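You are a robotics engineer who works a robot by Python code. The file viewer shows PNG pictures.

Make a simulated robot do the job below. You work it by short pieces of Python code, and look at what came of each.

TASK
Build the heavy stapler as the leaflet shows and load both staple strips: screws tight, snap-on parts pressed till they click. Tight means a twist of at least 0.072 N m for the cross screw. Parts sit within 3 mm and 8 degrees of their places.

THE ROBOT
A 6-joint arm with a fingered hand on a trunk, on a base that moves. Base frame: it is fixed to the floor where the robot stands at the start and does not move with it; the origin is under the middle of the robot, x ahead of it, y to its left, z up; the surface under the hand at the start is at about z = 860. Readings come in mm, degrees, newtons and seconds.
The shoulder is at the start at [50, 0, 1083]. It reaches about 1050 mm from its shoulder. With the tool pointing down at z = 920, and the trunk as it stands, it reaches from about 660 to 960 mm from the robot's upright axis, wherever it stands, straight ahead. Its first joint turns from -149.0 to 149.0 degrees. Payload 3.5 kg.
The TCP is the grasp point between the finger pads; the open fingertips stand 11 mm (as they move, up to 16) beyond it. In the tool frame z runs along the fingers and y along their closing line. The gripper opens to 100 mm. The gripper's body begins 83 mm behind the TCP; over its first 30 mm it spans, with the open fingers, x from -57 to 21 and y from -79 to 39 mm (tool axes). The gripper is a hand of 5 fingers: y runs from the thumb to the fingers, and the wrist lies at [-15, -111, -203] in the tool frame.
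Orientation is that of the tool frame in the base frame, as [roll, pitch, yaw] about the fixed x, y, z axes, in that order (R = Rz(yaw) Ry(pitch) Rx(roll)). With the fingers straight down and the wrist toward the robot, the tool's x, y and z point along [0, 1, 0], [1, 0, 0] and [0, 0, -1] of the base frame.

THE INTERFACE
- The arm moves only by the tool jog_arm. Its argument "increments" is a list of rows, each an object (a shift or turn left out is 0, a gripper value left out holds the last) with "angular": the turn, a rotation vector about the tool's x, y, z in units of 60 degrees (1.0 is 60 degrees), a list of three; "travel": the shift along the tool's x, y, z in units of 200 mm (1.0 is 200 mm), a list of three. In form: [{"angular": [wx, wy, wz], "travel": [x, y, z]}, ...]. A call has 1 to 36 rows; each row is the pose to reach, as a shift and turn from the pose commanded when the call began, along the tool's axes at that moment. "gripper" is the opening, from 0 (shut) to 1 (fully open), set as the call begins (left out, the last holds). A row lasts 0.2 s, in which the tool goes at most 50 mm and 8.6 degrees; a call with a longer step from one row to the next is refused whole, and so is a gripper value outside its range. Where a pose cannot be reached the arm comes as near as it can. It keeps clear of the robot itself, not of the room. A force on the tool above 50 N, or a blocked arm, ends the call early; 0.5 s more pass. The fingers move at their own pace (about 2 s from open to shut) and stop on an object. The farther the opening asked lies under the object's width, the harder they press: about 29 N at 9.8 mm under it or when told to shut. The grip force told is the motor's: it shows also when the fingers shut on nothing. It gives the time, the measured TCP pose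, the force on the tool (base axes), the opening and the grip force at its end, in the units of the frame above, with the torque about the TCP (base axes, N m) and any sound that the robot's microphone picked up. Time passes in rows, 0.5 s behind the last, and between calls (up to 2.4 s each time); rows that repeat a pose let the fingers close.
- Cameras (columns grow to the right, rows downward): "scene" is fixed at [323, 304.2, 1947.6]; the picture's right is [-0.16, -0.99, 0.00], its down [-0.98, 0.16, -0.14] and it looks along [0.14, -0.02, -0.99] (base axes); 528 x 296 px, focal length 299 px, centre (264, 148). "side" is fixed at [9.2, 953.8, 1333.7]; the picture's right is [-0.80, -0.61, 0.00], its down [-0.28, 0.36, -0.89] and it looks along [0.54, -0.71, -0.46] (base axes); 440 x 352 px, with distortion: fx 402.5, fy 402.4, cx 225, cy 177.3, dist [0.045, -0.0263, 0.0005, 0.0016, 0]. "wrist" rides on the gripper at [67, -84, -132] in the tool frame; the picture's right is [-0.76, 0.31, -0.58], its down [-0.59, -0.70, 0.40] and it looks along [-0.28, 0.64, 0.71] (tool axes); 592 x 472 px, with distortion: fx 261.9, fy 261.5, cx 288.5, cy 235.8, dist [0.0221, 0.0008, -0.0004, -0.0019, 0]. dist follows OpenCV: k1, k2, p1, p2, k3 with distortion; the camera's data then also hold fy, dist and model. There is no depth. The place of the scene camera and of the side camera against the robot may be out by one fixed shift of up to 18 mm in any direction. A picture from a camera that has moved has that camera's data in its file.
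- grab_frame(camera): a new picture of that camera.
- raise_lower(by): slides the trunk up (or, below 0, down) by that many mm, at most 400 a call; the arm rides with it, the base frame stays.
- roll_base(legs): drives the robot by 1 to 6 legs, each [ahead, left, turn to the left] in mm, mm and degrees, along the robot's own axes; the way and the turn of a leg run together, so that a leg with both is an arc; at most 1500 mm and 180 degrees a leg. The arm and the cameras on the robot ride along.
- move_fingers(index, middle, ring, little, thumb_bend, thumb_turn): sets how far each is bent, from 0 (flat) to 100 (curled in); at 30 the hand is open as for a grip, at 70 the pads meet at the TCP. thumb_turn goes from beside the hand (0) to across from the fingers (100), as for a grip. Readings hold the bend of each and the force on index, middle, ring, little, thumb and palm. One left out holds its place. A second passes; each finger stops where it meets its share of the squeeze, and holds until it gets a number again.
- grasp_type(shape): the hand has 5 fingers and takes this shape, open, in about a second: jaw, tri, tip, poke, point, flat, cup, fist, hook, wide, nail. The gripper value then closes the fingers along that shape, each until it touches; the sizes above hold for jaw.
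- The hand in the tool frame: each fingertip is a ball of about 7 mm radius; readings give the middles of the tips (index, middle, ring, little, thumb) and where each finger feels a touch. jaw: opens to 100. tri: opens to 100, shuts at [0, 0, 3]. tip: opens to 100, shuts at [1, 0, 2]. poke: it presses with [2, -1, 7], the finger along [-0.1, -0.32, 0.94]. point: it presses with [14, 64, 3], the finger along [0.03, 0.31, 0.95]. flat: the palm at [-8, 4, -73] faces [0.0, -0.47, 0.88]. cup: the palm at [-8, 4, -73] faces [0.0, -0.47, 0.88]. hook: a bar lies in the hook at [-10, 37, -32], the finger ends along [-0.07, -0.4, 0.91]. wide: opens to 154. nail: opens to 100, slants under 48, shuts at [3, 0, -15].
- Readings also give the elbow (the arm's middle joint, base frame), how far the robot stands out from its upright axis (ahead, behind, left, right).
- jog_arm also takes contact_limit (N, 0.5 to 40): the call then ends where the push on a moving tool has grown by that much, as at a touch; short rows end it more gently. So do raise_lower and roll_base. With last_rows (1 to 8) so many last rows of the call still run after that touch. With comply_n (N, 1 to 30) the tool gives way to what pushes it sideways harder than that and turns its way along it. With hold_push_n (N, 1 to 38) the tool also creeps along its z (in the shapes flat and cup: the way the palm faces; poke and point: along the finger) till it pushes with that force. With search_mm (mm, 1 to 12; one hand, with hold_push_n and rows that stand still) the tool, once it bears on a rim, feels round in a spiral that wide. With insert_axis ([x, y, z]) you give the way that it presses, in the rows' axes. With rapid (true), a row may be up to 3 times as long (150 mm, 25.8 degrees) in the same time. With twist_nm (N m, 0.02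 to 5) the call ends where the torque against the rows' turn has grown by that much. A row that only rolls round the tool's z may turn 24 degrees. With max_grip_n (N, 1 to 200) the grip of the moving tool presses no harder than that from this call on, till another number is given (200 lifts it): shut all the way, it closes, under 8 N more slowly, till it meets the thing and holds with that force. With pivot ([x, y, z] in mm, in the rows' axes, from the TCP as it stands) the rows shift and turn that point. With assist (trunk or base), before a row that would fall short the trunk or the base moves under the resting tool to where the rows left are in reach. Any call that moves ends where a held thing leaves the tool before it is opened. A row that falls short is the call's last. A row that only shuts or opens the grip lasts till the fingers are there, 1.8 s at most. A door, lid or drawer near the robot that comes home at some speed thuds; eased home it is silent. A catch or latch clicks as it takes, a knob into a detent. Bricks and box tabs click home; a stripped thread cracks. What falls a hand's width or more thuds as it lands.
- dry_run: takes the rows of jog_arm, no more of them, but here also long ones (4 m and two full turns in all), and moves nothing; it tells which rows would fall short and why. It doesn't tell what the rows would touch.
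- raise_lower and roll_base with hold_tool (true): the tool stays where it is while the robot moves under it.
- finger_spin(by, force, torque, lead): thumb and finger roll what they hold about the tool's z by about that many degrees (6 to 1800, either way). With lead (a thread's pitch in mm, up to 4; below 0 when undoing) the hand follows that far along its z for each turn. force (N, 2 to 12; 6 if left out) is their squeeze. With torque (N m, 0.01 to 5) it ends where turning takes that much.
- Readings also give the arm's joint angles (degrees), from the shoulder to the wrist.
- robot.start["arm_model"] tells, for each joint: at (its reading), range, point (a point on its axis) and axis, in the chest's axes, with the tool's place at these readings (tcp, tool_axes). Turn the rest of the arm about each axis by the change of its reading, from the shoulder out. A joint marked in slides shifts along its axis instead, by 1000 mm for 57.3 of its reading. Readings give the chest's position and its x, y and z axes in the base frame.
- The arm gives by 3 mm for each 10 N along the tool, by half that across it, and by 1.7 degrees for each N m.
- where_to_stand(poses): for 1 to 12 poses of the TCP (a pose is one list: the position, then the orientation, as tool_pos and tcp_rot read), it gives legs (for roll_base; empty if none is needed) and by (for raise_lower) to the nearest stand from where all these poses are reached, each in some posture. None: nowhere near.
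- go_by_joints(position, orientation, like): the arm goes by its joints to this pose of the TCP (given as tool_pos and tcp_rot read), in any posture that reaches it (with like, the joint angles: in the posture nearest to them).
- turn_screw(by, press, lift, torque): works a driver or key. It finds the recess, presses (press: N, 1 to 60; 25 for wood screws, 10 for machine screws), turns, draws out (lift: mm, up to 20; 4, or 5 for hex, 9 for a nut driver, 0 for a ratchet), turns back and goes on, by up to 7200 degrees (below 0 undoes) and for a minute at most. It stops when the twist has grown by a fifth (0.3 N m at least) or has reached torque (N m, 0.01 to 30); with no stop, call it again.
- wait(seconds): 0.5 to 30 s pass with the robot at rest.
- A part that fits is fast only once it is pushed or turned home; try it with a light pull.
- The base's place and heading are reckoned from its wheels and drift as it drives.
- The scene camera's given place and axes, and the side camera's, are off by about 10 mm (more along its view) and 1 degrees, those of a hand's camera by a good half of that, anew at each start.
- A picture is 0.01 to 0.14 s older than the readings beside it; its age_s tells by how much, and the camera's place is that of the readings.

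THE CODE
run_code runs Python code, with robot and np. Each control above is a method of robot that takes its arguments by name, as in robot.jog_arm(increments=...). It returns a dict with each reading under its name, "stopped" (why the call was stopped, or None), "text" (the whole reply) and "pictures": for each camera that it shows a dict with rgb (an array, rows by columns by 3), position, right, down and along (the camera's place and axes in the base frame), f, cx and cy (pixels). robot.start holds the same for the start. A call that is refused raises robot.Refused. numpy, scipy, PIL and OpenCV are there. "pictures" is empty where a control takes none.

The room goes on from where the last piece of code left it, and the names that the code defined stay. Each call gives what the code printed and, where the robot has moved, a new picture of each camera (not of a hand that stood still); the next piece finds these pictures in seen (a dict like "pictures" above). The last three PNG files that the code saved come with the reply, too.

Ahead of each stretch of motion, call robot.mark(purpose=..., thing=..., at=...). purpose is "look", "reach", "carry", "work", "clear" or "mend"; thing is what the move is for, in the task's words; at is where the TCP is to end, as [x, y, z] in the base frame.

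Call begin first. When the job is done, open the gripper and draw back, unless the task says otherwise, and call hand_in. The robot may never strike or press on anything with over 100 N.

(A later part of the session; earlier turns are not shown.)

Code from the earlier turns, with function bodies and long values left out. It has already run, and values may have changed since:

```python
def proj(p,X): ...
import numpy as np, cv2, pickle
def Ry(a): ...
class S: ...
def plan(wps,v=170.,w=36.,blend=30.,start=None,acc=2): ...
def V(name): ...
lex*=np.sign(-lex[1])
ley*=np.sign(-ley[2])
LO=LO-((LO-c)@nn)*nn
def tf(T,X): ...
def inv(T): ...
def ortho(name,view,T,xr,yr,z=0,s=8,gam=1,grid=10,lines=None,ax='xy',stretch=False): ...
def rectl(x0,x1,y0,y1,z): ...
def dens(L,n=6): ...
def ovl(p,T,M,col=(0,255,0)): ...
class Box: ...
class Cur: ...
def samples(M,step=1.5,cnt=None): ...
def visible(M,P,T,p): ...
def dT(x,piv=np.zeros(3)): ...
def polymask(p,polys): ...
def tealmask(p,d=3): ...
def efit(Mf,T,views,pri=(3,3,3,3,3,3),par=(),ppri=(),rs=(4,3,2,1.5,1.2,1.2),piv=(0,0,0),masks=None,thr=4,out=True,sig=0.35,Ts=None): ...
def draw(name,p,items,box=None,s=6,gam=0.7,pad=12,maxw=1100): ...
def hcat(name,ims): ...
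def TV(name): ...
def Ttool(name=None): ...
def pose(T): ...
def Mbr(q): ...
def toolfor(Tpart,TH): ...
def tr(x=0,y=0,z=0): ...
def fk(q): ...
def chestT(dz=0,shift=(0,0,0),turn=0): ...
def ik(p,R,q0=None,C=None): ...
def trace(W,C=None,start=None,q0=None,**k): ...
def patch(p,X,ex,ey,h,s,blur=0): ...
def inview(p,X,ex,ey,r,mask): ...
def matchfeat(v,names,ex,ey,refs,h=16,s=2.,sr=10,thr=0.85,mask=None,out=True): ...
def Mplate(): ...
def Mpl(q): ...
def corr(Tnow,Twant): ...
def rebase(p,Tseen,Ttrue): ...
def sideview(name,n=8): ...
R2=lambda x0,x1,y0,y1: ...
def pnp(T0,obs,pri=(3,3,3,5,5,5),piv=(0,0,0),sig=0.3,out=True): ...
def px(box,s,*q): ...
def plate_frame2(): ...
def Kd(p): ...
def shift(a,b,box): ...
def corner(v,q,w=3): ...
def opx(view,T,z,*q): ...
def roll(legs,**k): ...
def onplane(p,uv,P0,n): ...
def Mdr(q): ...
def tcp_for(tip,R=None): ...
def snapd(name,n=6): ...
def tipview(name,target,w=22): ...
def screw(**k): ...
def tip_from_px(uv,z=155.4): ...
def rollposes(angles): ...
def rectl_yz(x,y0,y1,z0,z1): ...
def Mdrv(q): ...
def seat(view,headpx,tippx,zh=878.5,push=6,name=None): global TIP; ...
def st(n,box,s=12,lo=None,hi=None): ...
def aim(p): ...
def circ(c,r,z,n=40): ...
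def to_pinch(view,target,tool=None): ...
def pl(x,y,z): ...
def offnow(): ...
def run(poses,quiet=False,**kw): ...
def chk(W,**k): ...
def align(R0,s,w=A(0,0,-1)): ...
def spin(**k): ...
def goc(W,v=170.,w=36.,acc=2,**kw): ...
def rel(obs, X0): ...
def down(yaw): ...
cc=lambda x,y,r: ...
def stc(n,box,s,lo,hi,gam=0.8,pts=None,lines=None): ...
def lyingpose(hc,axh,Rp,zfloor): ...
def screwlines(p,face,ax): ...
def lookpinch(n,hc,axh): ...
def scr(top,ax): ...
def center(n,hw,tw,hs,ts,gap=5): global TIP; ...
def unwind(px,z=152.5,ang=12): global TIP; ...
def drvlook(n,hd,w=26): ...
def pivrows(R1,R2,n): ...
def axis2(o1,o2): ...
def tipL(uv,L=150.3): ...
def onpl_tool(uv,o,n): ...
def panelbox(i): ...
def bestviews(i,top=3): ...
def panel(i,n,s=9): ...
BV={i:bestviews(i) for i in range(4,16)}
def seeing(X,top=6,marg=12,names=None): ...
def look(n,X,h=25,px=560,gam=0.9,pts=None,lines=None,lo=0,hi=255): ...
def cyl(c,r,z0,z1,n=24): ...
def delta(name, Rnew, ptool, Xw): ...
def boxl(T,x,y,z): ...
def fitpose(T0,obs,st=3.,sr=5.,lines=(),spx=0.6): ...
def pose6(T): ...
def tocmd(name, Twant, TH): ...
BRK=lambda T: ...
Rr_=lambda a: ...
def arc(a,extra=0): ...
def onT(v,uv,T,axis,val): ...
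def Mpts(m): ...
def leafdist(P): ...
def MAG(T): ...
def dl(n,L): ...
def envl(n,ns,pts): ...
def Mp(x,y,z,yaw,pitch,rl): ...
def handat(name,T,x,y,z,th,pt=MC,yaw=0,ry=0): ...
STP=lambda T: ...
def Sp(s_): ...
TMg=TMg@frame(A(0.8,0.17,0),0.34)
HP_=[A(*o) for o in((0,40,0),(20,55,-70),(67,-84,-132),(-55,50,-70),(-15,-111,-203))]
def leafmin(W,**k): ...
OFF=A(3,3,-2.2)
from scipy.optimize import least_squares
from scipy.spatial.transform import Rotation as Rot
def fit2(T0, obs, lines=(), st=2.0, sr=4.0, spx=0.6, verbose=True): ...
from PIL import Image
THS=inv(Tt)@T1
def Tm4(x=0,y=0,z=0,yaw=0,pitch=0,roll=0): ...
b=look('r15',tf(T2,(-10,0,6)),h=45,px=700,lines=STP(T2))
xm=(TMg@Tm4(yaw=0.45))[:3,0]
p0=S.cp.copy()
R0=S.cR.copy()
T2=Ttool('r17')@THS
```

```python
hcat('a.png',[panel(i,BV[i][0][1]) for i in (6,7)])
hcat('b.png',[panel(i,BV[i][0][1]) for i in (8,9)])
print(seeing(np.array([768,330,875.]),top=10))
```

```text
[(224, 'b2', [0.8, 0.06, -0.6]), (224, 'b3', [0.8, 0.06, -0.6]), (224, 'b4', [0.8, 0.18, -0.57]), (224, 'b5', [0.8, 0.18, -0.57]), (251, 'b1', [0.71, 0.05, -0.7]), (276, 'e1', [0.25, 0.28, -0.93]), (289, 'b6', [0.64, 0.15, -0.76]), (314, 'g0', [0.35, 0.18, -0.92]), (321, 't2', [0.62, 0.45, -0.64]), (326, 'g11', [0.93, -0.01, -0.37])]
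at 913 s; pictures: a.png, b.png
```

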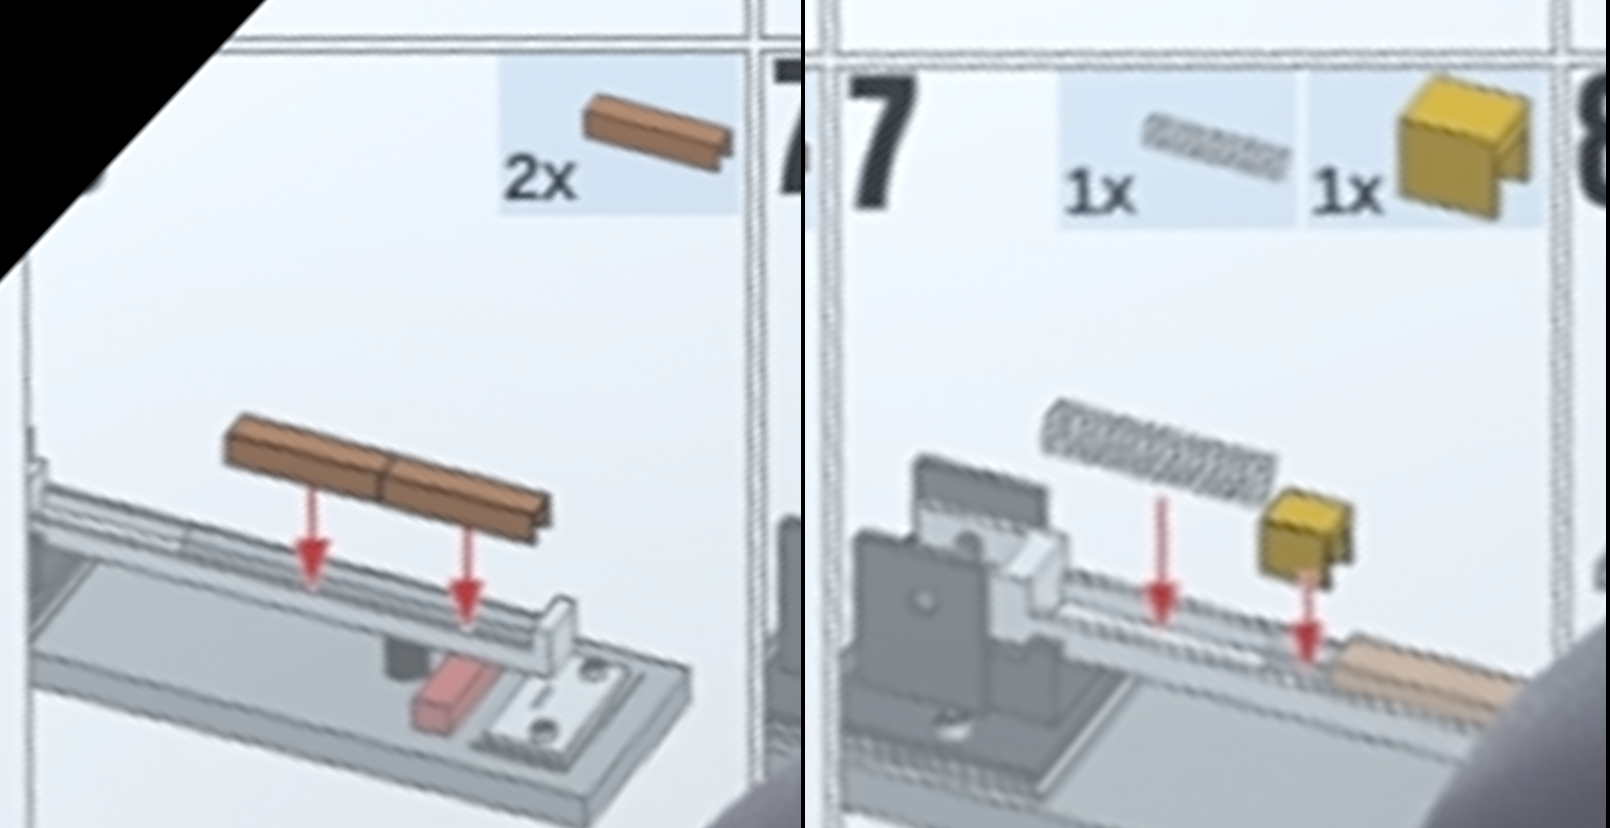

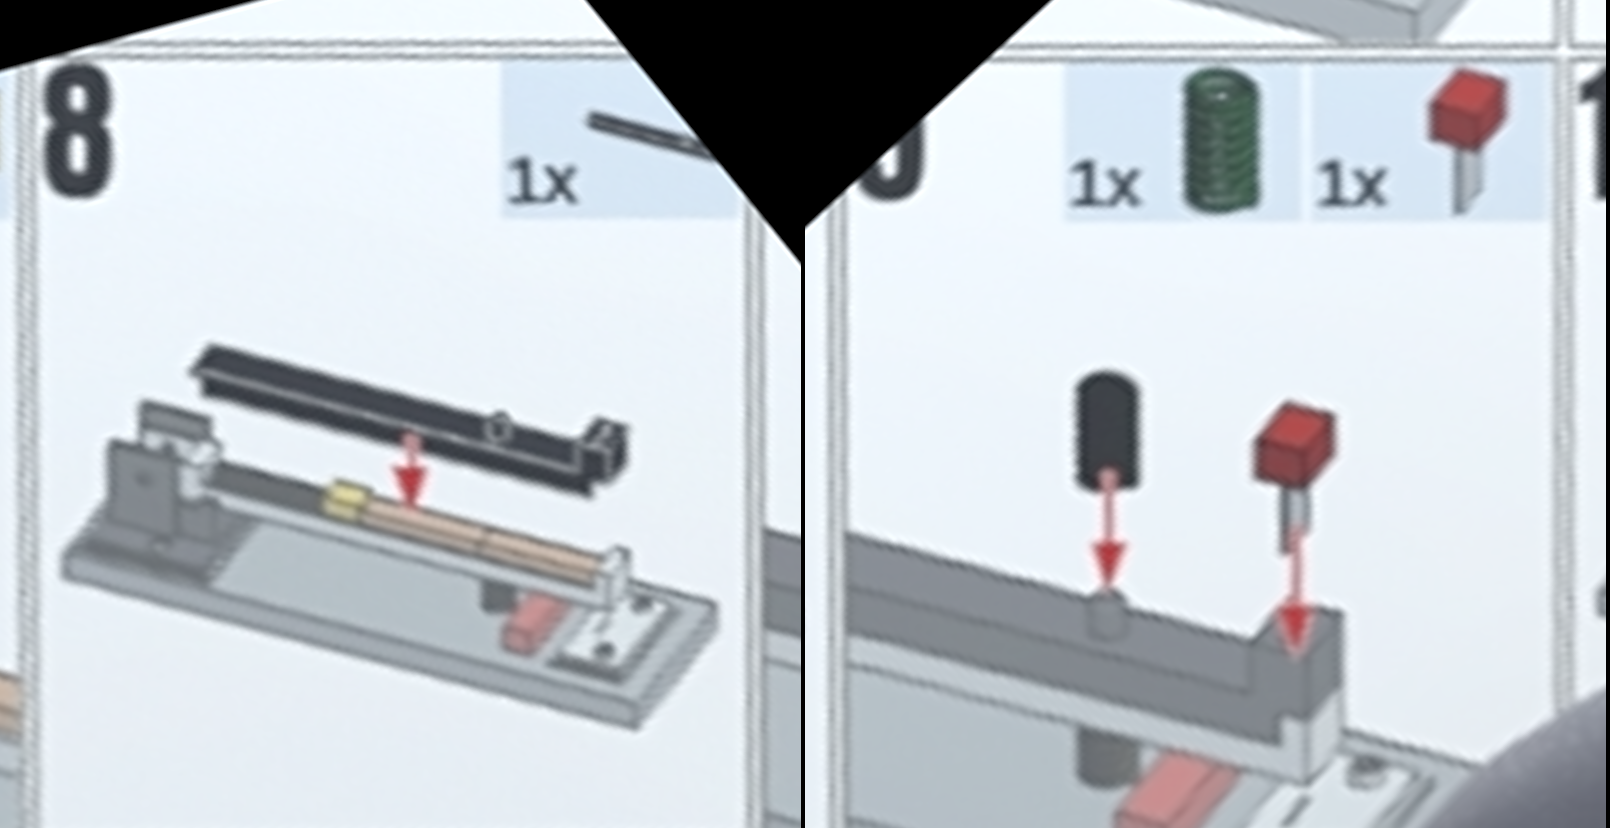

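```python
X=np.array([768,330,872.])
ims=[look(n,X,h=28,px=500) for n in ['b2','b4','e1']]
hcat('a.png',ims)
ims=[look(n,X,h=22,px=500) for n in ['g0','t2','b6']]
hcat('b.png',ims)
print(seeing(X,top=30))
```

```text
[(226, 'b2', [0.79, 0.06, -0.61]), (226, 'b3', [0.79, 0.06, -0.61]), (226, 'b4', [0.8, 0.18, -0.58]), (226, 'b5', [0.8, 0.18, -0.58]), (253, 'b1', [0.71, 0.05, -0.7]), (279, 'e1', [0.24, 0.28, -0.93]), (291, 'b6', [0.63, 0.14, -0.76]), (316, 'g0', [0.35, 0.18, -0.92]), (323, 't2', [0.62, 0.45, -0.65]), (328, 'g11', [0.93, -0.01, -0.38]), (347, 'f4', [0.1, -0.77, -0.63]), (348, 'a8', [0.74, -0.5, -0.44]), (348, 'd3', [0.1, -0.77, -0.63]), (348, 'd4', [0.1, -0.77, -0.63]), (348, 'o3', [0.1, -0.78, -0.62]), (349, 'o30', [0.16, -0.28, -0.95]), (355, 'o32', [0.09, -0.77, -0.63]), (362, 'a2', [0.59, 0.76, -0.28]), (362, 'a3', [0.59, 0.76, -0.28]), (385, 'l13', [0.84, -0.46, -0.29]), (393, 'p9', [0.88, 0.31, -0.35]), (397, 'h1', [0.94, -0.21, -0.27]), (397, 'h2', [0.94, -0.21, -0.27]), (399, 'd5', [0.09, -0.7, -0.71]), (401, 'o4', [0.09, -0.7, -0.71]), (402, 'd2', [0.09, -0.69, -0.72]), (403, 'f3', [0.09, -0.68, -0.72]), (403, 'l4', [0.85, -0.46, -0.24]), (404, 'o2', [0.09, -0.69, -0.72]), (405, 'l6', [0.85, -0.44, -0.3])]
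at 913 s; pictures: a.png, b.png
```

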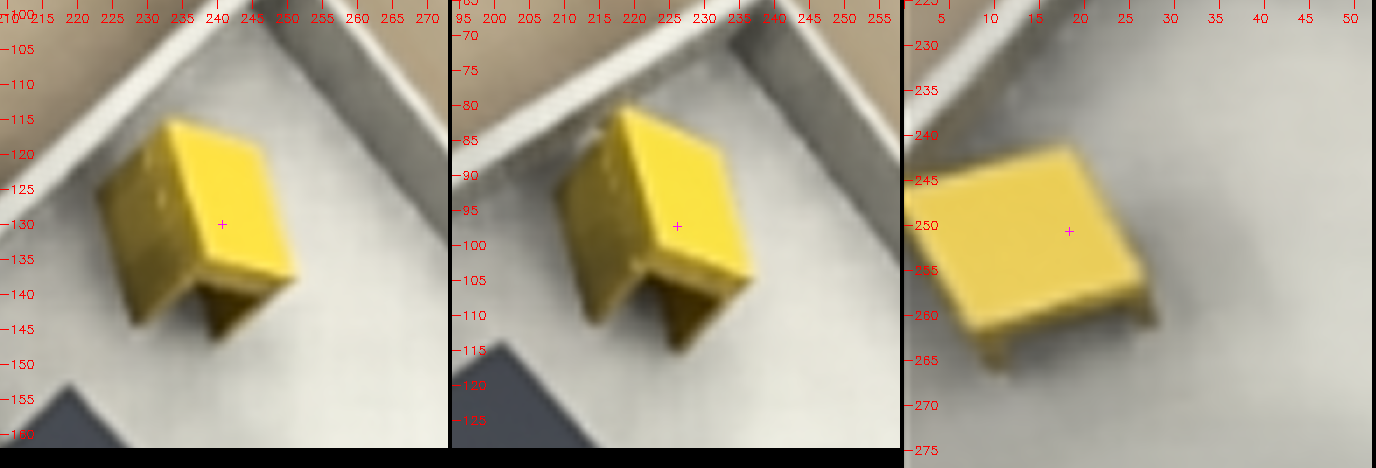

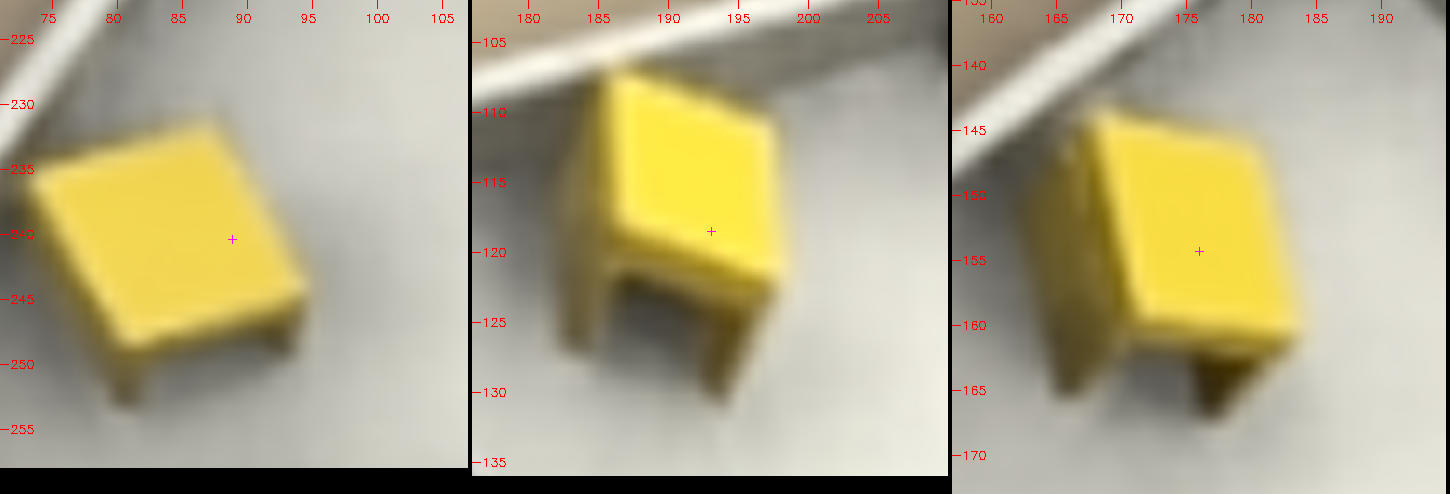

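```python
L={'b2':dict(A=(233,115),B=(246,120),C=(251.3,137.7),D=(238.2,134.3),d=(228,144.3),a=(222.7,125.5),c=(240.3,147)),
'b4':dict(A=(218.5,80),B=(232,87),C=(236.8,105.3),D=(222.6,100.2),d=(213,111),a=(208,92),c=(226.5,115.5)),
't2':dict(A=(186,106.7),B=(197.5,110.7),C=(198.3,122.2),D=(186.5,118.3),d=(182.3,126.8),c=(194.2,131)),
'g0':dict(A=(73.2,235.4),B=(87.5,231),C=(95,244),D=(80.8,249),d=(80,253.7)),
'b6':dict(A=(167.8,143),B=(180.5,146.2),C=(184,160.7),D=(171,159.3),d=(164.8,165.8),c=(177.7,167.5)),
'e1':dict(B=(18.6,241),C=(27,255.8),D=(7.4,261.8))}
sg=dict(A=(1,1,1),B=(1,-1,1),C=(-1,-1,1),D=(-1,1,1),a=(1,1,0),b=(1,-1,0),c=(-1,-1,0),d=(-1,1,0))
names=list(L)
def f(q):
    r=[]
    for i,n in enumerate(names):
        T=Tm4(q[0]+q[6+2*i],q[1]+q[7+2*i],865.4,yaw=q[2])
        for k,uv in L[n].items():
            s=sg[k]; r+=list(proj(V(n),tf(T,np.array([s[0]*q[3]/2,s[1]*q[4]/2,s[2]*q[5]])))-np.array(uv))
    return np.r_[r,q[6:]/10]
s=least_squares(f,np.r_[768,330,40,18,14,15,np.zeros(12)])
print(s.x.round(2), np.abs(s.fun).max())
PUd=s.x[3:6]; TPU=Tm4(s.x[0],s.x[1],865.4,yaw=s.x[2])
ortho('o.png','b2',Tm4(768,330,865.4),(-70,70),(-60,60),z=8.6,s=7)
ortho('o2.png','g0',Tm4(768,330,865.4),(-70,70),(-60,60),z=8.6,s=7)
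```

```text
[762.37 330.31  54.23  17.53  13.67  15.14  -1.11   0.16  -1.14  -0.47   0.26  -1.     0.63   1.84   0.13  -0.29   1.23  -0.24] 0.9626688554169931
at 913 s; pictures: o.png, o2.png
```

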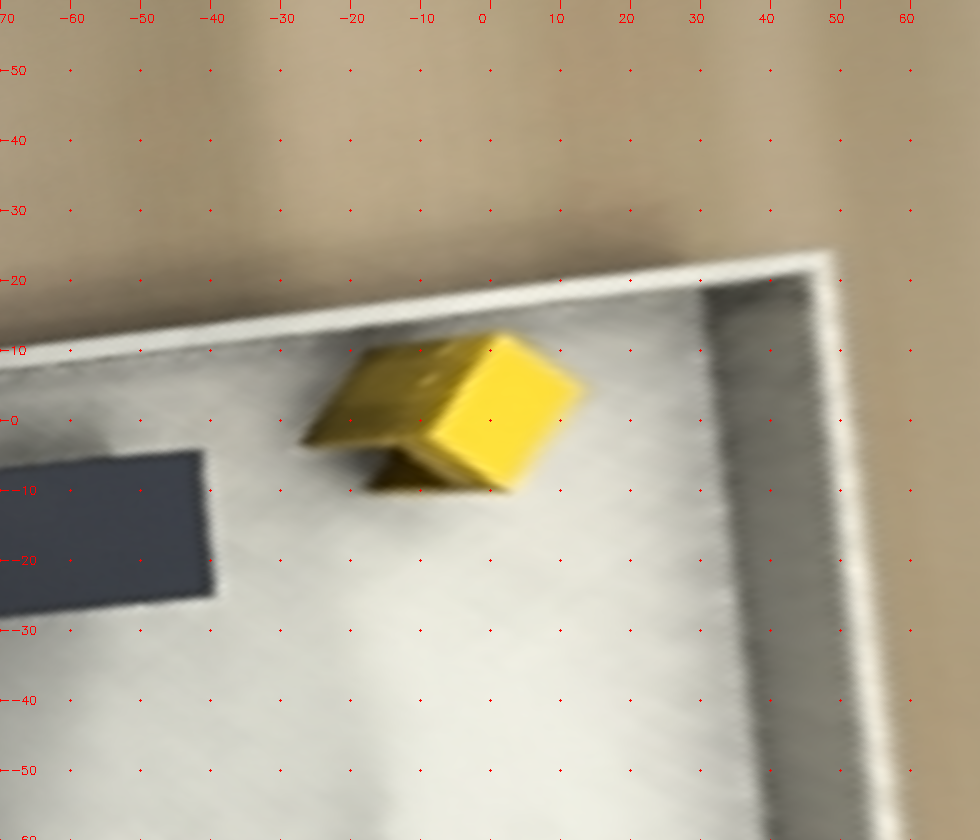

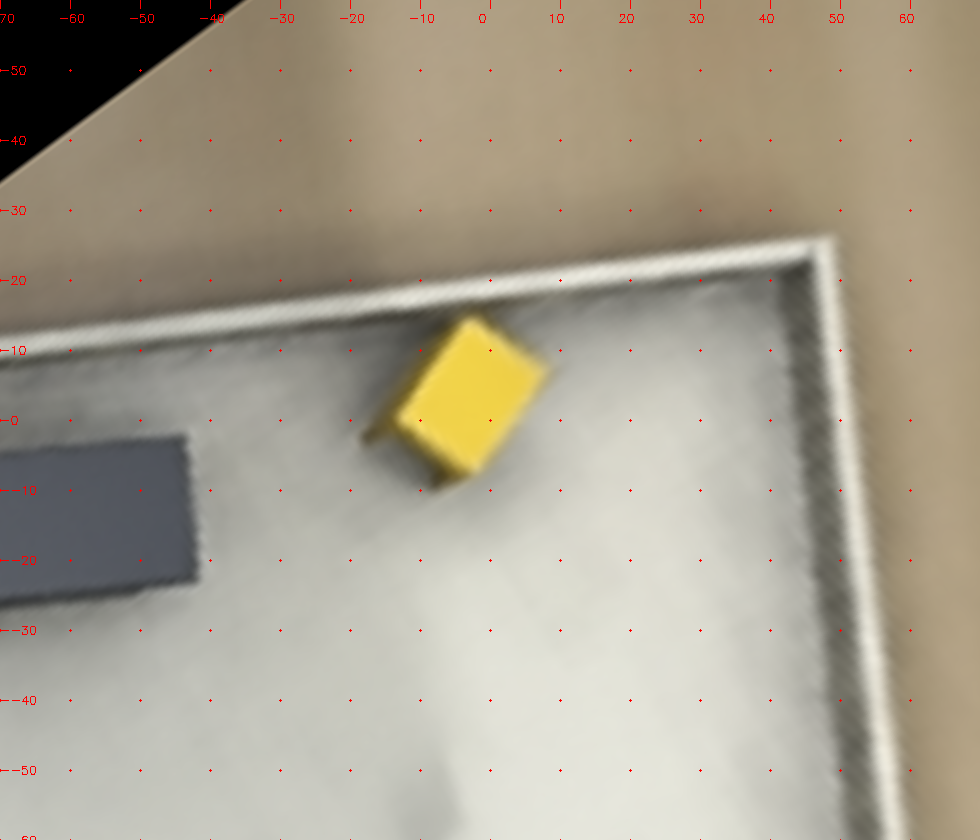

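```python
print(down(0).round(2), down(10).round(2))
print(Ry(10).round(2))
def leanR(yaw,ry=0,rx=0): return down(yaw)@Rot.from_euler('y',ry,degrees=True).as_matrix()@Rot.from_euler('x',rx,degrees=True).as_matrix()
for ry in (0,12,-12):
    R=leanR(-36,ry); w=np.array([762,330,880])+R@np.array([-15,-111,-203]); print(ry,w,np.linalg.norm(w-np.array([-54,20,1184])))
Rp=leanR(-36,12)
W=[(S.cp+np.array([0,0,35]),S.cR),(np.array([440,430,975.]),down(10)),(np.array([560,290,975.]),leanR(0,4)),(np.array([700,300,955.]),leanR(-25,10)),(np.array([758,326,915.]),Rp)]
print(leafmin(W))
print(trace(W))
```

```text
[[ 0.  1.  0.]
 [ 1.  0.  0.]
 [ 0.  0. -1.]] [[-0.17  0.98  0.  ]
 [ 0.98  0.17  0.  ]
 [ 0.    0.   -1.  ]]
[[ 0.98  0.    0.17]
 [ 0.    1.    0.  ]
 [-0.17  0.    0.98]]
0 [ 663.38  383.11 1083.  ] 810.3619521386421
12 [ 638.77  349.23 1075.45] 774.6622545137762
-12 [ 688.38  417.52 1081.68] 848.3061332654705
[19. 27. 13. 66. 21.]
n 19 min [-55.   84.5   0.    3.4 -31.2 -61.9  33.4] max [-24.1  89.3   0.   16.4 -15.9 -54.8  75.5] end [-25.1  84.5   0.   16.4 -31.2 -59.4  75.5] bad []
[[-55.01  85.29   0.     6.75 -29.03 -60.63  52.57]
 [-54.35  86.82   0.     6.44 -28.36 -61.66  51.17]
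 [-52.48  88.09   0.     5.75 -27.28 -61.92  48.91]
 [-49.63  88.54   0.     4.86 -25.93 -61.06  46.19]
 [-46.59  88.97   0.     4.06 -24.41 -60.17  43.28]
 [-43.35  89.25   0.     3.54 -22.87 -59.24  40.73]
 [-39.99  89.32   0.     3.37 -21.41 -58.25  38.82]
 [-36.61  89.29   0.     3.44 -19.98 -57.29  37.23]
 [-33.25  89.26   0.     3.62 -18.49 -56.4   35.6 ]
 [-29.94  89.23   0.     3.9  -16.96 -55.61  33.98]
 [-27.01  89.15   0.     4.44 -15.91 -54.99  33.36]
 [-25.31  88.85   0.     5.57 -16.65 -54.76  36.29]
 [-24.73  88.39   0.     7.24 -19.02 -55.07  42.52]
 [-24.37  87.97   0.     9.04 -21.54 -55.76  49.24]
 [-24.08  87.55   0.    10.89 -23.91 -56.71  55.87]
 [-24.15  86.78   0.    12.73 -26.37 -57.61  62.52]
 [-24.59  85.65   0.    14.55 -28.91 -58.44  69.12]
 [-24.96  84.8    0.    15.86 -30.62 -59.13  73.72]
 [-25.1   84.48   0.    16.38 -31.24 -59.43  75.46]]
at 913 s; pictures: none, as the robot has not moved
```

```python
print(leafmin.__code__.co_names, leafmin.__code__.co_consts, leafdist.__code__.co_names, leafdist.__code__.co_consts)
for k in range(1,6): print(k,leafmin(W[:k]))
for p,R in W+[(np.array([762,330,880.]),Rp)]:
    pts=[p,p+R@np.array([63,-85,-129]),p+R@np.array([-15,-111,-203]),p+R@np.array([0,60,-30])]
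    print([np.round(leafdist(np.array([q])),0) for q in pts], pts[1].round(0))
```

```text
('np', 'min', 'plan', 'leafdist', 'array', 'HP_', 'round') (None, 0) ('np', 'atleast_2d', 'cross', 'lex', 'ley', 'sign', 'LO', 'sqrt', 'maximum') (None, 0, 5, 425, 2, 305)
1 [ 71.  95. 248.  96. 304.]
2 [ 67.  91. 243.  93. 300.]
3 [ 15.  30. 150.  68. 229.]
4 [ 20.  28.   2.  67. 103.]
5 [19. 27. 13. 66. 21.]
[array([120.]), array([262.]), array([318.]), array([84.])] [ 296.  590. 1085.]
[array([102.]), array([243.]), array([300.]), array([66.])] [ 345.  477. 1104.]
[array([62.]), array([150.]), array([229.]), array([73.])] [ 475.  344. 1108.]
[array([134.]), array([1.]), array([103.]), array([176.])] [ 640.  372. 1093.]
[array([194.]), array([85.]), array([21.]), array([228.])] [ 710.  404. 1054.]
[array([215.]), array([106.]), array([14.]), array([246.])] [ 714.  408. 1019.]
at 913 s; pictures: none, as the robot has not moved
```

```python
print(LO,lex,ley,HP_)
for a,b in [(0,0),(425,0),(425,305),(0,305)]: print((LO+lex*a+ley*b).round(0))
print(S.last.keys() if hasattr(S,'last') else [k for k in dir(S) if not k.startswith('_')])
sh=np.array([-54,20,1184.])
for yaw in (-36,144):
  for ry in (-45,-30,-15,0,15,30,45,60):
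    for rx in (-30,-15,0,15,30):
        R=leanR(yaw,ry,rx); p=np.array([762,330,878.]); w=p+R@np.array([-15,-111,-203]); c=p+R@np.array([63,-85,-129])
        d=np.linalg.norm(w-sh)
        fa=[w+(sh-w)*t/d for t in (0,40,80,120,160,200)]
        dl_=min(leafdist(np.array([q]))[0] for q in fa)
        if dl_>55 and leafdist(np.array([c]))[0]>45: print(yaw,ry,rx,w.round(0),round(d),round(dl_),round(leafdist(np.array([c]))[0]))
```

```text
[ 600.81  784.98 1126.13] [ 0.14 -0.99  0.  ] [-0.51 -0.07 -0.86] [array([ 0., 40.,  0.]), array([ 20.,  55., -70.]), array([  67.,  -84., -132.]), array([-55.,  50., -70.]), array([ -15., -111., -203.])]
[ 601.  785. 1126.]
[ 659.  364. 1126.]
[505. 343. 864.]
[447. 764. 864.]
dict_keys(['stopped', 'text', 'time_s', 'tool_pos', 'tcp_rot', 'ft_force', 'wrist_torque', 'grip_width', 'gripper_force', 'shape', 'bend', 'finger forces', 'fingertips', 'touch', 'joint angles', 'elbow', "joints allow a turn about the tool's z of", 'trunk travel left (down, up)', 'robot x, y, heading', 'stands out', 'chest position', 'chest axes', 'pictures'])
-36 0 30 [ 758.  315. 1109.] 867 81 164
-36 15 15 [ 675.  303. 1091.] 788 67 113
-36 15 30 [ 723.  267. 1098.] 819 114 135
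-36 30 15 [ 644.  261. 1065.] 748 100 92
-36 30 30 [ 691.  223. 1071.] 780 149 122
-36 45 0 [ 582.  271. 1011.] 705 84 65
-36 45 15 [ 618.  225. 1026.] 720 132 89
-36 45 30 [ 664.  186. 1031.] 753 180 124
-36 60 0 [564. 247. 967.] 694 104 68
-36 60 15 [599. 199. 977.] 708 156 101
-36 60 30 [644. 159. 981.] 740 204 138
144 -45 -30 [878. 154. 974.] 965 244 318
144 -45 -15 [ 828.  149. 1007.] 909 238 290
144 -45 0 [ 774.  157. 1032.] 853 224 259
144 -45 15 [ 719.  178. 1048.] 801 198 224
144 -45 30 [ 668.  209. 1052.] 758 157 188
144 -30 -30 [894. 176. 990.] 980 231 309
144 -30 -15 [ 850.  179. 1030.] 930 217 279
144 -30 0 [ 800.  193. 1061.] 880 197 245
144 -30 15 [ 748.  217. 1080.] 832 166 209
144 -30 30 [ 697.  250. 1086.] 792 124 172
144 -15 -30 [912. 200. 998.] 1000 219 300
144 -15 -15 [ 874.  213. 1044.] 958 194 268
144 -15 0 [ 829.  234. 1078.] 915 168 231
144 -15 15 [ 781.  263. 1099.] 873 133 193
144 -15 30 [ 731.  296. 1105.] 836 89 154
144 0 -30 [931. 226. 998.] 1023 209 292
144 0 -15 [ 900.  248. 1045.] 991 174 259
144 0 0 [ 861.  277. 1081.] 956 141 220
144 0 15 [ 815.  310. 1103.] 920 102 180
144 0 30 [ 766.  345. 1109.] 886 59 141
144 15 -30 [949. 251. 990.] 1047 205 287
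144 15 -15 [ 925.  283. 1036.] 1025 162 254
144 15 0 [ 891.  319. 1070.] 998 117 216
144 15 15 [ 849.  357. 1091.] 968 77 176
144 30 -30 [965. 273. 975.] 1070 207 285
144 30 -15 [ 948.  314. 1015.] 1058 163 254
144 30 0 [ 919.  357. 1046.] 1039 114 220
144 30 15 [ 880.  399. 1065.] 1015 64 184
144 45 -30 [978. 291. 952.] 1092 215 287
144 45 -15 [967. 340. 986.] 1088 176 262
144 45 0 [ 942.  389. 1011.] 1077 133 233
144 45 15 [ 906.  435. 1026.] 1058 92 204
144 45 30 [ 860.  474. 1031.] 1032 56 176
144 60 -30 [988. 304. 925.] 1110 226 294
144 60 -15 [981. 359. 949.] 1114 196 276
144 60 0 [960. 413. 967.] 1109 163 255
144 60 15 [925. 461. 977.] 1094 133 233
144 60 30 [880. 501. 981.] 1070 100 210
at 913 s; pictures: none, as the robot has not moved
```

```python
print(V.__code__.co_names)
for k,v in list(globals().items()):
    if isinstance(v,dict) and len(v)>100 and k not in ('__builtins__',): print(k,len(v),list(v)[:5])
print([k for k in dir(S) if not k.startswith('_')])
```

```text
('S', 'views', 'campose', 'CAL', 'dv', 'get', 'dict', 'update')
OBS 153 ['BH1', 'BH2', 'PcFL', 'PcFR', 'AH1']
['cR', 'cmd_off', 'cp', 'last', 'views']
at 913 s; pictures: none, as the robot has not moved
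```

```python
prev=None
for k,v in S.views.items():
    t=v.get('tips')
    if t is None: continue
    if prev is None or np.abs(t[1:4]-t[0]-prev).max()>8:
        print(k,t.round(0).tolist())
    prev=t[1:4]-t[0]
print(S.last['bend'],S.last['fingertips'],S.last['shape'])
```

```text
t1 [[6.0, 55.0, 0.0], [-11.0, 57.0, 4.0], [-28.0, 58.0, 0.0], [-42.0, 53.0, -21.0], [0.0, -59.0, 2.0]]
l1 [[6.0, 4.0, -17.0], [-8.0, -15.0, -40.0], [-24.0, -18.0, -47.0], [-34.0, -17.0, -54.0], [3.0, -8.0, -15.0]]
l3 [[2.0, 16.0, -15.0], [-9.0, -12.0, -32.0], [-23.0, -17.0, -41.0], [-32.0, -16.0, -50.0], [3.0, -15.0, -15.0]]
b1 [[10.0, 34.0, 4.0], [-8.0, 36.0, 4.0], [-24.0, -16.0, -41.0], [-33.0, -16.0, -49.0], [-0.0, -35.0, 3.0]]
b3 [[9.0, 7.0, 2.0], [-9.0, 14.0, 3.0], [-24.0, -17.0, -41.0], [-33.0, -16.0, -49.0], [1.0, -12.0, 3.0]]
b4 [[9.0, 34.0, 3.0], [-9.0, 34.0, 4.0], [-24.0, -17.0, -41.0], [-33.0, -16.0, -49.0], [-0.0, -35.0, 3.0]]
b5 [[8.0, 26.0, 4.0], [-8.0, 24.0, 5.0], [-24.0, -18.0, -49.0], [-31.0, -18.0, -59.0], [1.0, -23.0, 4.0]]
b13 [[9.0, 32.0, 4.0], [-9.0, 34.0, 4.0], [-23.0, -17.0, -41.0], [-32.0, -16.0, -49.0], [-0.0, -34.0, 3.0]]
a1 [[2.0, 28.0, -15.0], [-9.0, -10.0, -32.0], [-23.0, -17.0, -41.0], [-32.0, -16.0, -49.0], [0.0, -28.0, -14.0]]
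a3 [[3.0, 18.0, -15.0], [-9.0, -16.0, -44.0], [-23.0, -19.0, -51.0], [-32.0, -17.0, -59.0], [2.0, -22.0, -15.0]]
sd8 [[4.0, 8.0, -16.0], [-7.0, -12.0, -33.0], [-23.0, -17.0, -41.0], [-33.0, -16.0, -49.0], [2.0, -11.0, -15.0]]
a8 [[5.0, 3.0, -18.0], [-8.0, -16.0, -47.0], [-23.0, -19.0, -54.0], [-32.0, -18.0, -62.0], [2.0, -5.0, -17.0]]
d0 [[6.0, 55.0, -0.0], [-10.0, 50.0, 6.0], [-28.0, 47.0, 3.0], [-44.0, 44.0, -16.0], [-0.0, -57.0, 3.0]]
d1 [[6.0, 55.0, -0.0], [-11.0, 57.0, 5.0], [-27.0, 58.0, 0.0], [-43.0, 55.0, -20.0], [-0.0, -58.0, 3.0]]
d4 [[6.0, 24.0, 4.0], [-11.0, 25.0, 4.0], [-28.0, 17.0, 0.0], [-43.0, 45.0, -17.0], [1.0, -29.0, 3.0]]
e1 [[4.0, 24.0, 4.0], [-11.0, 24.0, 5.0], [-28.0, 18.0, 0.0], [-42.0, 17.0, -13.0], [-1.0, -26.0, 3.0]]
g0 [[1.0, 55.0, 0.0], [-10.0, -8.0, -26.0], [-24.0, -14.0, -35.0], [-35.0, -14.0, -42.0], [0.0, -57.0, 3.0]]
g1 [[-1.0, 19.0, 4.0], [-9.0, -12.0, -31.0], [-25.0, -16.0, -41.0], [-33.0, -15.0, -49.0], [0.0, -20.0, 3.0]]
g5 [[2.0, 6.0, 1.0], [-8.0, -15.0, -49.0], [-24.0, -20.0, -55.0], [-32.0, -17.0, -63.0], [0.0, -12.0, 4.0]]
g10 [[4.0, -3.0, -0.0], [-8.0, -13.0, -39.0], [-24.0, -18.0, -45.0], [-32.0, -17.0, -53.0], [-0.0, -11.0, 6.0]]
g11 [[-0.0, 52.0, 1.0], [-9.0, -12.0, -33.0], [-24.0, -17.0, -41.0], [-34.0, -16.0, -51.0], [1.0, -55.0, 4.0]]
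h1 [[3.0, 16.0, -14.0], [-9.0, -12.0, -33.0], [-24.0, -17.0, -41.0], [-34.0, -16.0, -48.0], [2.0, -19.0, -15.0]]
h7 [[5.0, 7.0, -16.0], [-8.0, -15.0, -44.0], [-23.0, -20.0, -51.0], [-32.0, -17.0, -60.0], [3.0, -10.0, -15.0]]
i3 [[5.0, 6.0, -16.0], [-8.0, -16.0, -49.0], [-24.0, -20.0, -55.0], [-32.0, -19.0, -64.0], [3.0, -10.0, -14.0]]
i6 [[2.0, 18.0, -14.0], [-9.0, -12.0, -33.0], [-24.0, -17.0, -41.0], [-33.0, -16.0, -49.0], [2.0, -18.0, -15.0]]
j3 [[7.0, 6.0, -16.0], [-8.0, -16.0, -49.0], [-23.0, -19.0, -55.0], [-32.0, -17.0, -63.0], [4.0, -10.0, -14.0]]
j4 [[6.0, 5.0, -16.0], [-10.0, -15.0, -40.0], [-23.0, -18.0, -48.0], [-32.0, -17.0, -56.0], [4.0, -10.0, -14.0]]
j6 [[3.0, 17.0, -14.0], [-9.0, -11.0, -32.0], [-24.0, -17.0, -41.0], [-33.0, -17.0, -49.0], [2.0, -18.0, -15.0]]
j14 [[2.0, 22.0, -14.0], [-8.0, -13.0, -33.0], [-24.0, -17.0, -41.0], [-33.0, -15.0, -48.0], [2.0, -23.0, -15.0]]
k2 [[4.0, 7.0, -15.0], [-8.0, -14.0, -41.0], [-23.0, -19.0, -49.0], [-32.0, -17.0, -56.0], [2.0, -10.0, -14.0]]
k4 [[3.0, 18.0, -14.0], [-9.0, -11.0, -32.0], [-24.0, -18.0, -41.0], [-33.0, -16.0, -49.0], [2.0, -18.0, -15.0]]
k7 [[4.0, 6.0, -15.0], [-8.0, -15.0, -40.0], [-23.0, -18.0, -47.0], [-32.0, -17.0, -57.0], [2.0, -10.0, -16.0]]
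l3s [[2.0, 16.0, -15.0], [-9.0, -12.0, -32.0], [-23.0, -17.0, -41.0], [-32.0, -16.0, -50.0], [3.0, -15.0, -15.0]]
l5 [[5.0, 4.0, -17.0], [-10.0, -14.0, -40.0], [-23.0, -18.0, -47.0], [-32.0, -17.0, -55.0], [2.0, -8.0, -17.0]]
l6 [[1.0, 54.0, -1.0], [-9.0, -13.0, -34.0], [-24.0, -17.0, -46.0], [-33.0, -16.0, -54.0], [2.0, -52.0, 3.0]]
l7 [[1.0, 14.0, 3.0], [-8.0, -12.0, -32.0], [-24.0, -17.0, -40.0], [-33.0, -15.0, -49.0], [0.0, -16.0, 3.0]]
m1 [[-1.0, 54.0, -0.0], [-8.0, -12.0, -33.0], [-24.0, -16.0, -41.0], [-33.0, -16.0, -49.0], [1.0, -54.0, 4.0]]
m2 [[3.0, 16.0, -16.0], [-9.0, -12.0, -33.0], [-24.0, -18.0, -42.0], [-34.0, -16.0, -49.0], [2.0, -16.0, -15.0]]
m3 [[4.0, 8.0, -16.0], [-8.0, -14.0, -42.0], [-23.0, -17.0, -49.0], [-32.0, -18.0, -57.0], [3.0, -10.0, -16.0]]
m7 [[4.0, 16.0, -15.0], [-8.0, -12.0, -33.0], [-23.0, -17.0, -41.0], [-32.0, -16.0, -49.0], [2.0, -16.0, -15.0]]
n1 [[1.0, 15.0, 3.0], [-8.0, -12.0, -33.0], [-24.0, -16.0, -42.0], [-32.0, -16.0, -49.0], [0.0, -15.0, 3.0]]
n3 [[1.0, 10.0, 2.0], [-8.0, -15.0, -46.0], [-24.0, -20.0, -52.0], [-30.0, -17.0, -60.0], [-0.0, -8.0, 2.0]]
n5 [[1.0, 55.0, 1.0], [-8.0, -12.0, -36.0], [-24.0, -17.0, -43.0], [-32.0, -17.0, -54.0], [0.0, -54.0, 4.0]]
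n6 [[3.0, 16.0, -14.0], [-10.0, -13.0, -32.0], [-24.0, -17.0, -41.0], [-33.0, -16.0, -49.0], [3.0, -17.0, -15.0]]
n7 [[5.0, 2.0, -18.0], [-8.0, -16.0, -49.0], [-23.0, -19.0, -55.0], [-32.0, -17.0, -63.0], [2.0, -7.0, -15.0]]
n9 [[3.0, 16.0, -14.0], [-9.0, -12.0, -33.0], [-24.0, -17.0, -41.0], [-33.0, -16.0, -50.0], [3.0, -17.0, -15.0]]
n10 [[4.0, 6.0, -16.0], [-8.0, -15.0, -43.0], [-23.0, -19.0, -50.0], [-32.0, -17.0, -58.0], [2.0, -10.0, -16.0]]
n14 [[4.0, 16.0, -14.0], [-8.0, -12.0, -33.0], [-24.0, -17.0, -41.0], [-33.0, -16.0, -49.0], [1.0, -17.0, -15.0]]
o1 [[6.0, 55.0, -0.0], [-11.0, 57.0, 4.0], [-27.0, 57.0, 1.0], [-44.0, 54.0, -20.0], [0.0, -58.0, 4.0]]
o10 [[7.0, 31.0, 3.0], [-11.0, 33.0, 6.0], [-27.0, 18.0, -0.0], [-43.0, 20.0, -11.0], [-10.0, -21.0, 0.0]]
o24 [[2.0, 30.0, 3.0], [-13.0, 24.0, 4.0], [-28.0, 20.0, -0.0], [-42.0, 24.0, -11.0], [17.0, -19.0, 2.0]]
o33 [[6.0, 40.0, 4.0], [-11.0, 40.0, 4.0], [-28.0, 40.0, -0.0], [-44.0, 41.0, -14.0], [0.0, -41.0, 3.0]]
p1 [[9.0, 22.0, 3.0], [-9.0, 23.0, 4.0], [-23.0, -17.0, -40.0], [-34.0, -16.0, -48.0], [-0.0, -24.0, 3.0]]
p3 [[8.0, 14.0, 4.0], [-8.0, 12.0, 5.0], [-23.0, -20.0, -54.0], [-32.0, -17.0, -63.0], [-0.0, -10.0, 2.0]]
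p8 [[8.0, 20.0, 4.0], [-8.0, 20.0, 4.0], [-23.0, -17.0, -41.0], [-33.0, -16.0, -48.0], [-0.0, -21.0, 3.0]]
p12 [[8.0, 12.0, 2.0], [-9.0, 11.0, 4.0], [-23.0, -19.0, -55.0], [-32.0, -18.0, -63.0], [-0.0, -11.0, 2.0]]
p16 [[9.0, 29.0, 3.0], [-9.0, 30.0, 4.0], [-24.0, -17.0, -41.0], [-33.0, -16.0, -49.0], [-0.0, -30.0, 3.0]]
q1 [[9.0, 21.0, 4.0], [-8.0, 20.0, 4.0], [-24.0, -17.0, -41.0], [-33.0, -16.0, -49.0], [-0.0, -22.0, 3.0]]
q6 [[7.0, 14.0, 2.0], [-9.0, 13.0, 3.0], [-22.0, -20.0, -52.0], [-30.0, -18.0, -62.0], [0.0, -17.0, 1.0]]
q9 [[9.0, 4.0, 0.0], [-7.0, 6.0, 4.0], [-24.0, -17.0, -42.0], [-33.0, -16.0, -50.0], [-0.0, -6.0, 2.0]]
q11 [[8.0, 19.0, 4.0], [-8.0, 21.0, 4.0], [-24.0, -16.0, -41.0], [-34.0, -16.0, -50.0], [0.0, -21.0, 3.0]]
q12 [[8.0, 11.0, 4.0], [-10.0, 12.0, 3.0], [-23.0, -20.0, -52.0], [-32.0, -18.0, -61.0], [-1.0, -11.0, 2.0]]
q17 [[9.0, 19.0, 4.0], [-9.0, 19.0, 4.0], [-23.0, -17.0, -41.0], [-34.0, -16.0, -49.0], [0.0, -20.0, 3.0]]
q19 [[8.0, 16.0, 3.0], [-8.0, 15.0, 4.0], [-24.0, -19.0, -55.0], [-32.0, -17.0, -63.0], [-0.0, -18.0, 1.0]]
r0 [[8.0, 22.0, 4.0], [-8.0, 22.0, 5.0], [-24.0, -17.0, -41.0], [-34.0, -16.0, -49.0], [-0.0, -24.0, 4.0]]
r3 [[8.0, 12.0, 3.0], [-8.0, 10.0, 4.0], [-23.0, -19.0, -50.0], [-31.0, -18.0, -60.0], [0.0, -12.0, 2.0]]
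r8 [[8.0, 19.0, 5.0], [-9.0, 19.0, 5.0], [-24.0, -16.0, -41.0], [-32.0, -16.0, -49.0], [0.0, -20.0, 3.0]]
r11 [[8.0, 12.0, 3.0], [-9.0, 10.0, 4.0], [-23.0, -20.0, -52.0], [-31.0, -18.0, -62.0], [0.0, -13.0, 3.0]]
[67.0, 67.0, 100.0, 100.0, 66.0, 100.0] [[9.3, 11.0, 2.5], [-8.5, 10.9, 5.3], [-23.5, -19.0, -55.0], [-31.9, -16.7, -62.8], [-1.1, -13.3, 3.0]] tri
at 913 s; pictures: none, as the robot has not moved
```

```python
def clr(p,R):
    w=p+R@np.array([-15,-111,-203]); c=p+R@np.array([63,-85,-129]); d=np.linalg.norm(w-sh)
    fa=[w+(sh-w)*t/d for t in (0,40,80,120,160,200)]
    hb=[p+R@np.array(q) for q in [(0,0,0),(20,55,-70),(-55,50,-70),(20,-65,-80),(20,-85,-130),(-55,-60,-100),(10,-100,-170)]]
    return round(d),round(min(leafdist(np.array([q]))[0] for q in fa)),round(leafdist(np.array([c]))[0]),round(min(leafdist(np.array([q]))[0] for q in hb))
def clrpath(W,start=None):
    P=plan(W,start=start) if start is not None else plan(W)
    C=np.array([clr(np.array(p),R) for p,R in [(q[0],q[1]) for q in P]])
    return dict(dmin=C[:,0].min(),dmax=C[:,0].max(),wrist=C[:,1].min(),cam=C[:,2].min(),hand=C[:,3].min(),icam=int(C[:,2].argmin()),n=len(C))
for yaw in (-30,-25,-20,-15):
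    for ry in (20,25,30,35,40):
        print(yaw,ry,clr(np.array([760,328,879.]),leanR(yaw,ry)),clr(np.array([745,315,905.]),leanR(yaw,ry)))
```

```text
-30 20 (746, 48, 85, 41) (723, 67, 58, 38)
-30 25 (735, 61, 78, 46) (712, 80, 51, 48)
-30 30 (725, 73, 72, 53) (702, 92, 47, 57)
-30 35 (716, 84, 68, 62) (692, 103, 46, 63)
-30 40 (708, 95, 66, 70) (685, 113, 49, 68)
-25 20 (743, 60, 81, 47) (721, 78, 53, 47)
-25 25 (733, 73, 74, 54) (710, 91, 48, 58)
-25 30 (724, 86, 70, 63) (701, 104, 47, 64)
-25 35 (716, 98, 67, 73) (693, 115, 49, 70)
-25 40 (710, 109, 67, 83) (686, 126, 54, 77)
-20 20 (741, 72, 76, 54) (719, 88, 49, 57)
-20 25 (733, 86, 71, 64) (710, 102, 47, 64)
-20 30 (725, 99, 69, 74) (702, 115, 48, 71)
-20 35 (718, 112, 69, 85) (695, 127, 53, 79)
-20 40 (712, 123, 71, 91) (689, 139, 60, 87)
-15 20 (741, 83, 73, 63) (719, 99, 47, 64)
-15 25 (733, 98, 70, 74) (711, 113, 48, 71)
-15 30 (727, 112, 69, 85) (704, 127, 52, 79)
-15 35 (721, 125, 71, 93) (699, 139, 58, 87)
-15 40 (717, 137, 75, 100) (694, 151, 66, 96)
at 913 s; pictures: none, as the robot has not moved
```

```python
print(S.last['stands out'],S.last['robot x, y, heading'],S.last['chest position'],S.last['trunk travel left (down, up)'])
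print(robot.start['stands out'] if 'stands out' in robot.start else robot.start.keys())
import cv2
def up(im,s): return cv2.resize(im,None,fx=s,fy=s,interpolation=cv2.INTER_CUBIC)
sp=robot.start['pictures']
Image.fromarray(np.hstack([up(sp['side']['rgb'],2),up(seen['side']['rgb'],2)])).save('a.png')
Image.fromarray(np.vstack([up(sp['scene']['rgb'],2),up(seen['scene']['rgb'],2)])).save('b.png')
```

```text
[549.0, 322.0, 591.0, 310.0] [-105.9, 17.6, 0.3] [-105.7, 20.3, 1184.2] [-678.0, 32.0]
[670.0, 310.0, 310.0, 310.0]
at 913 s; pictures: a.png, b.png
```

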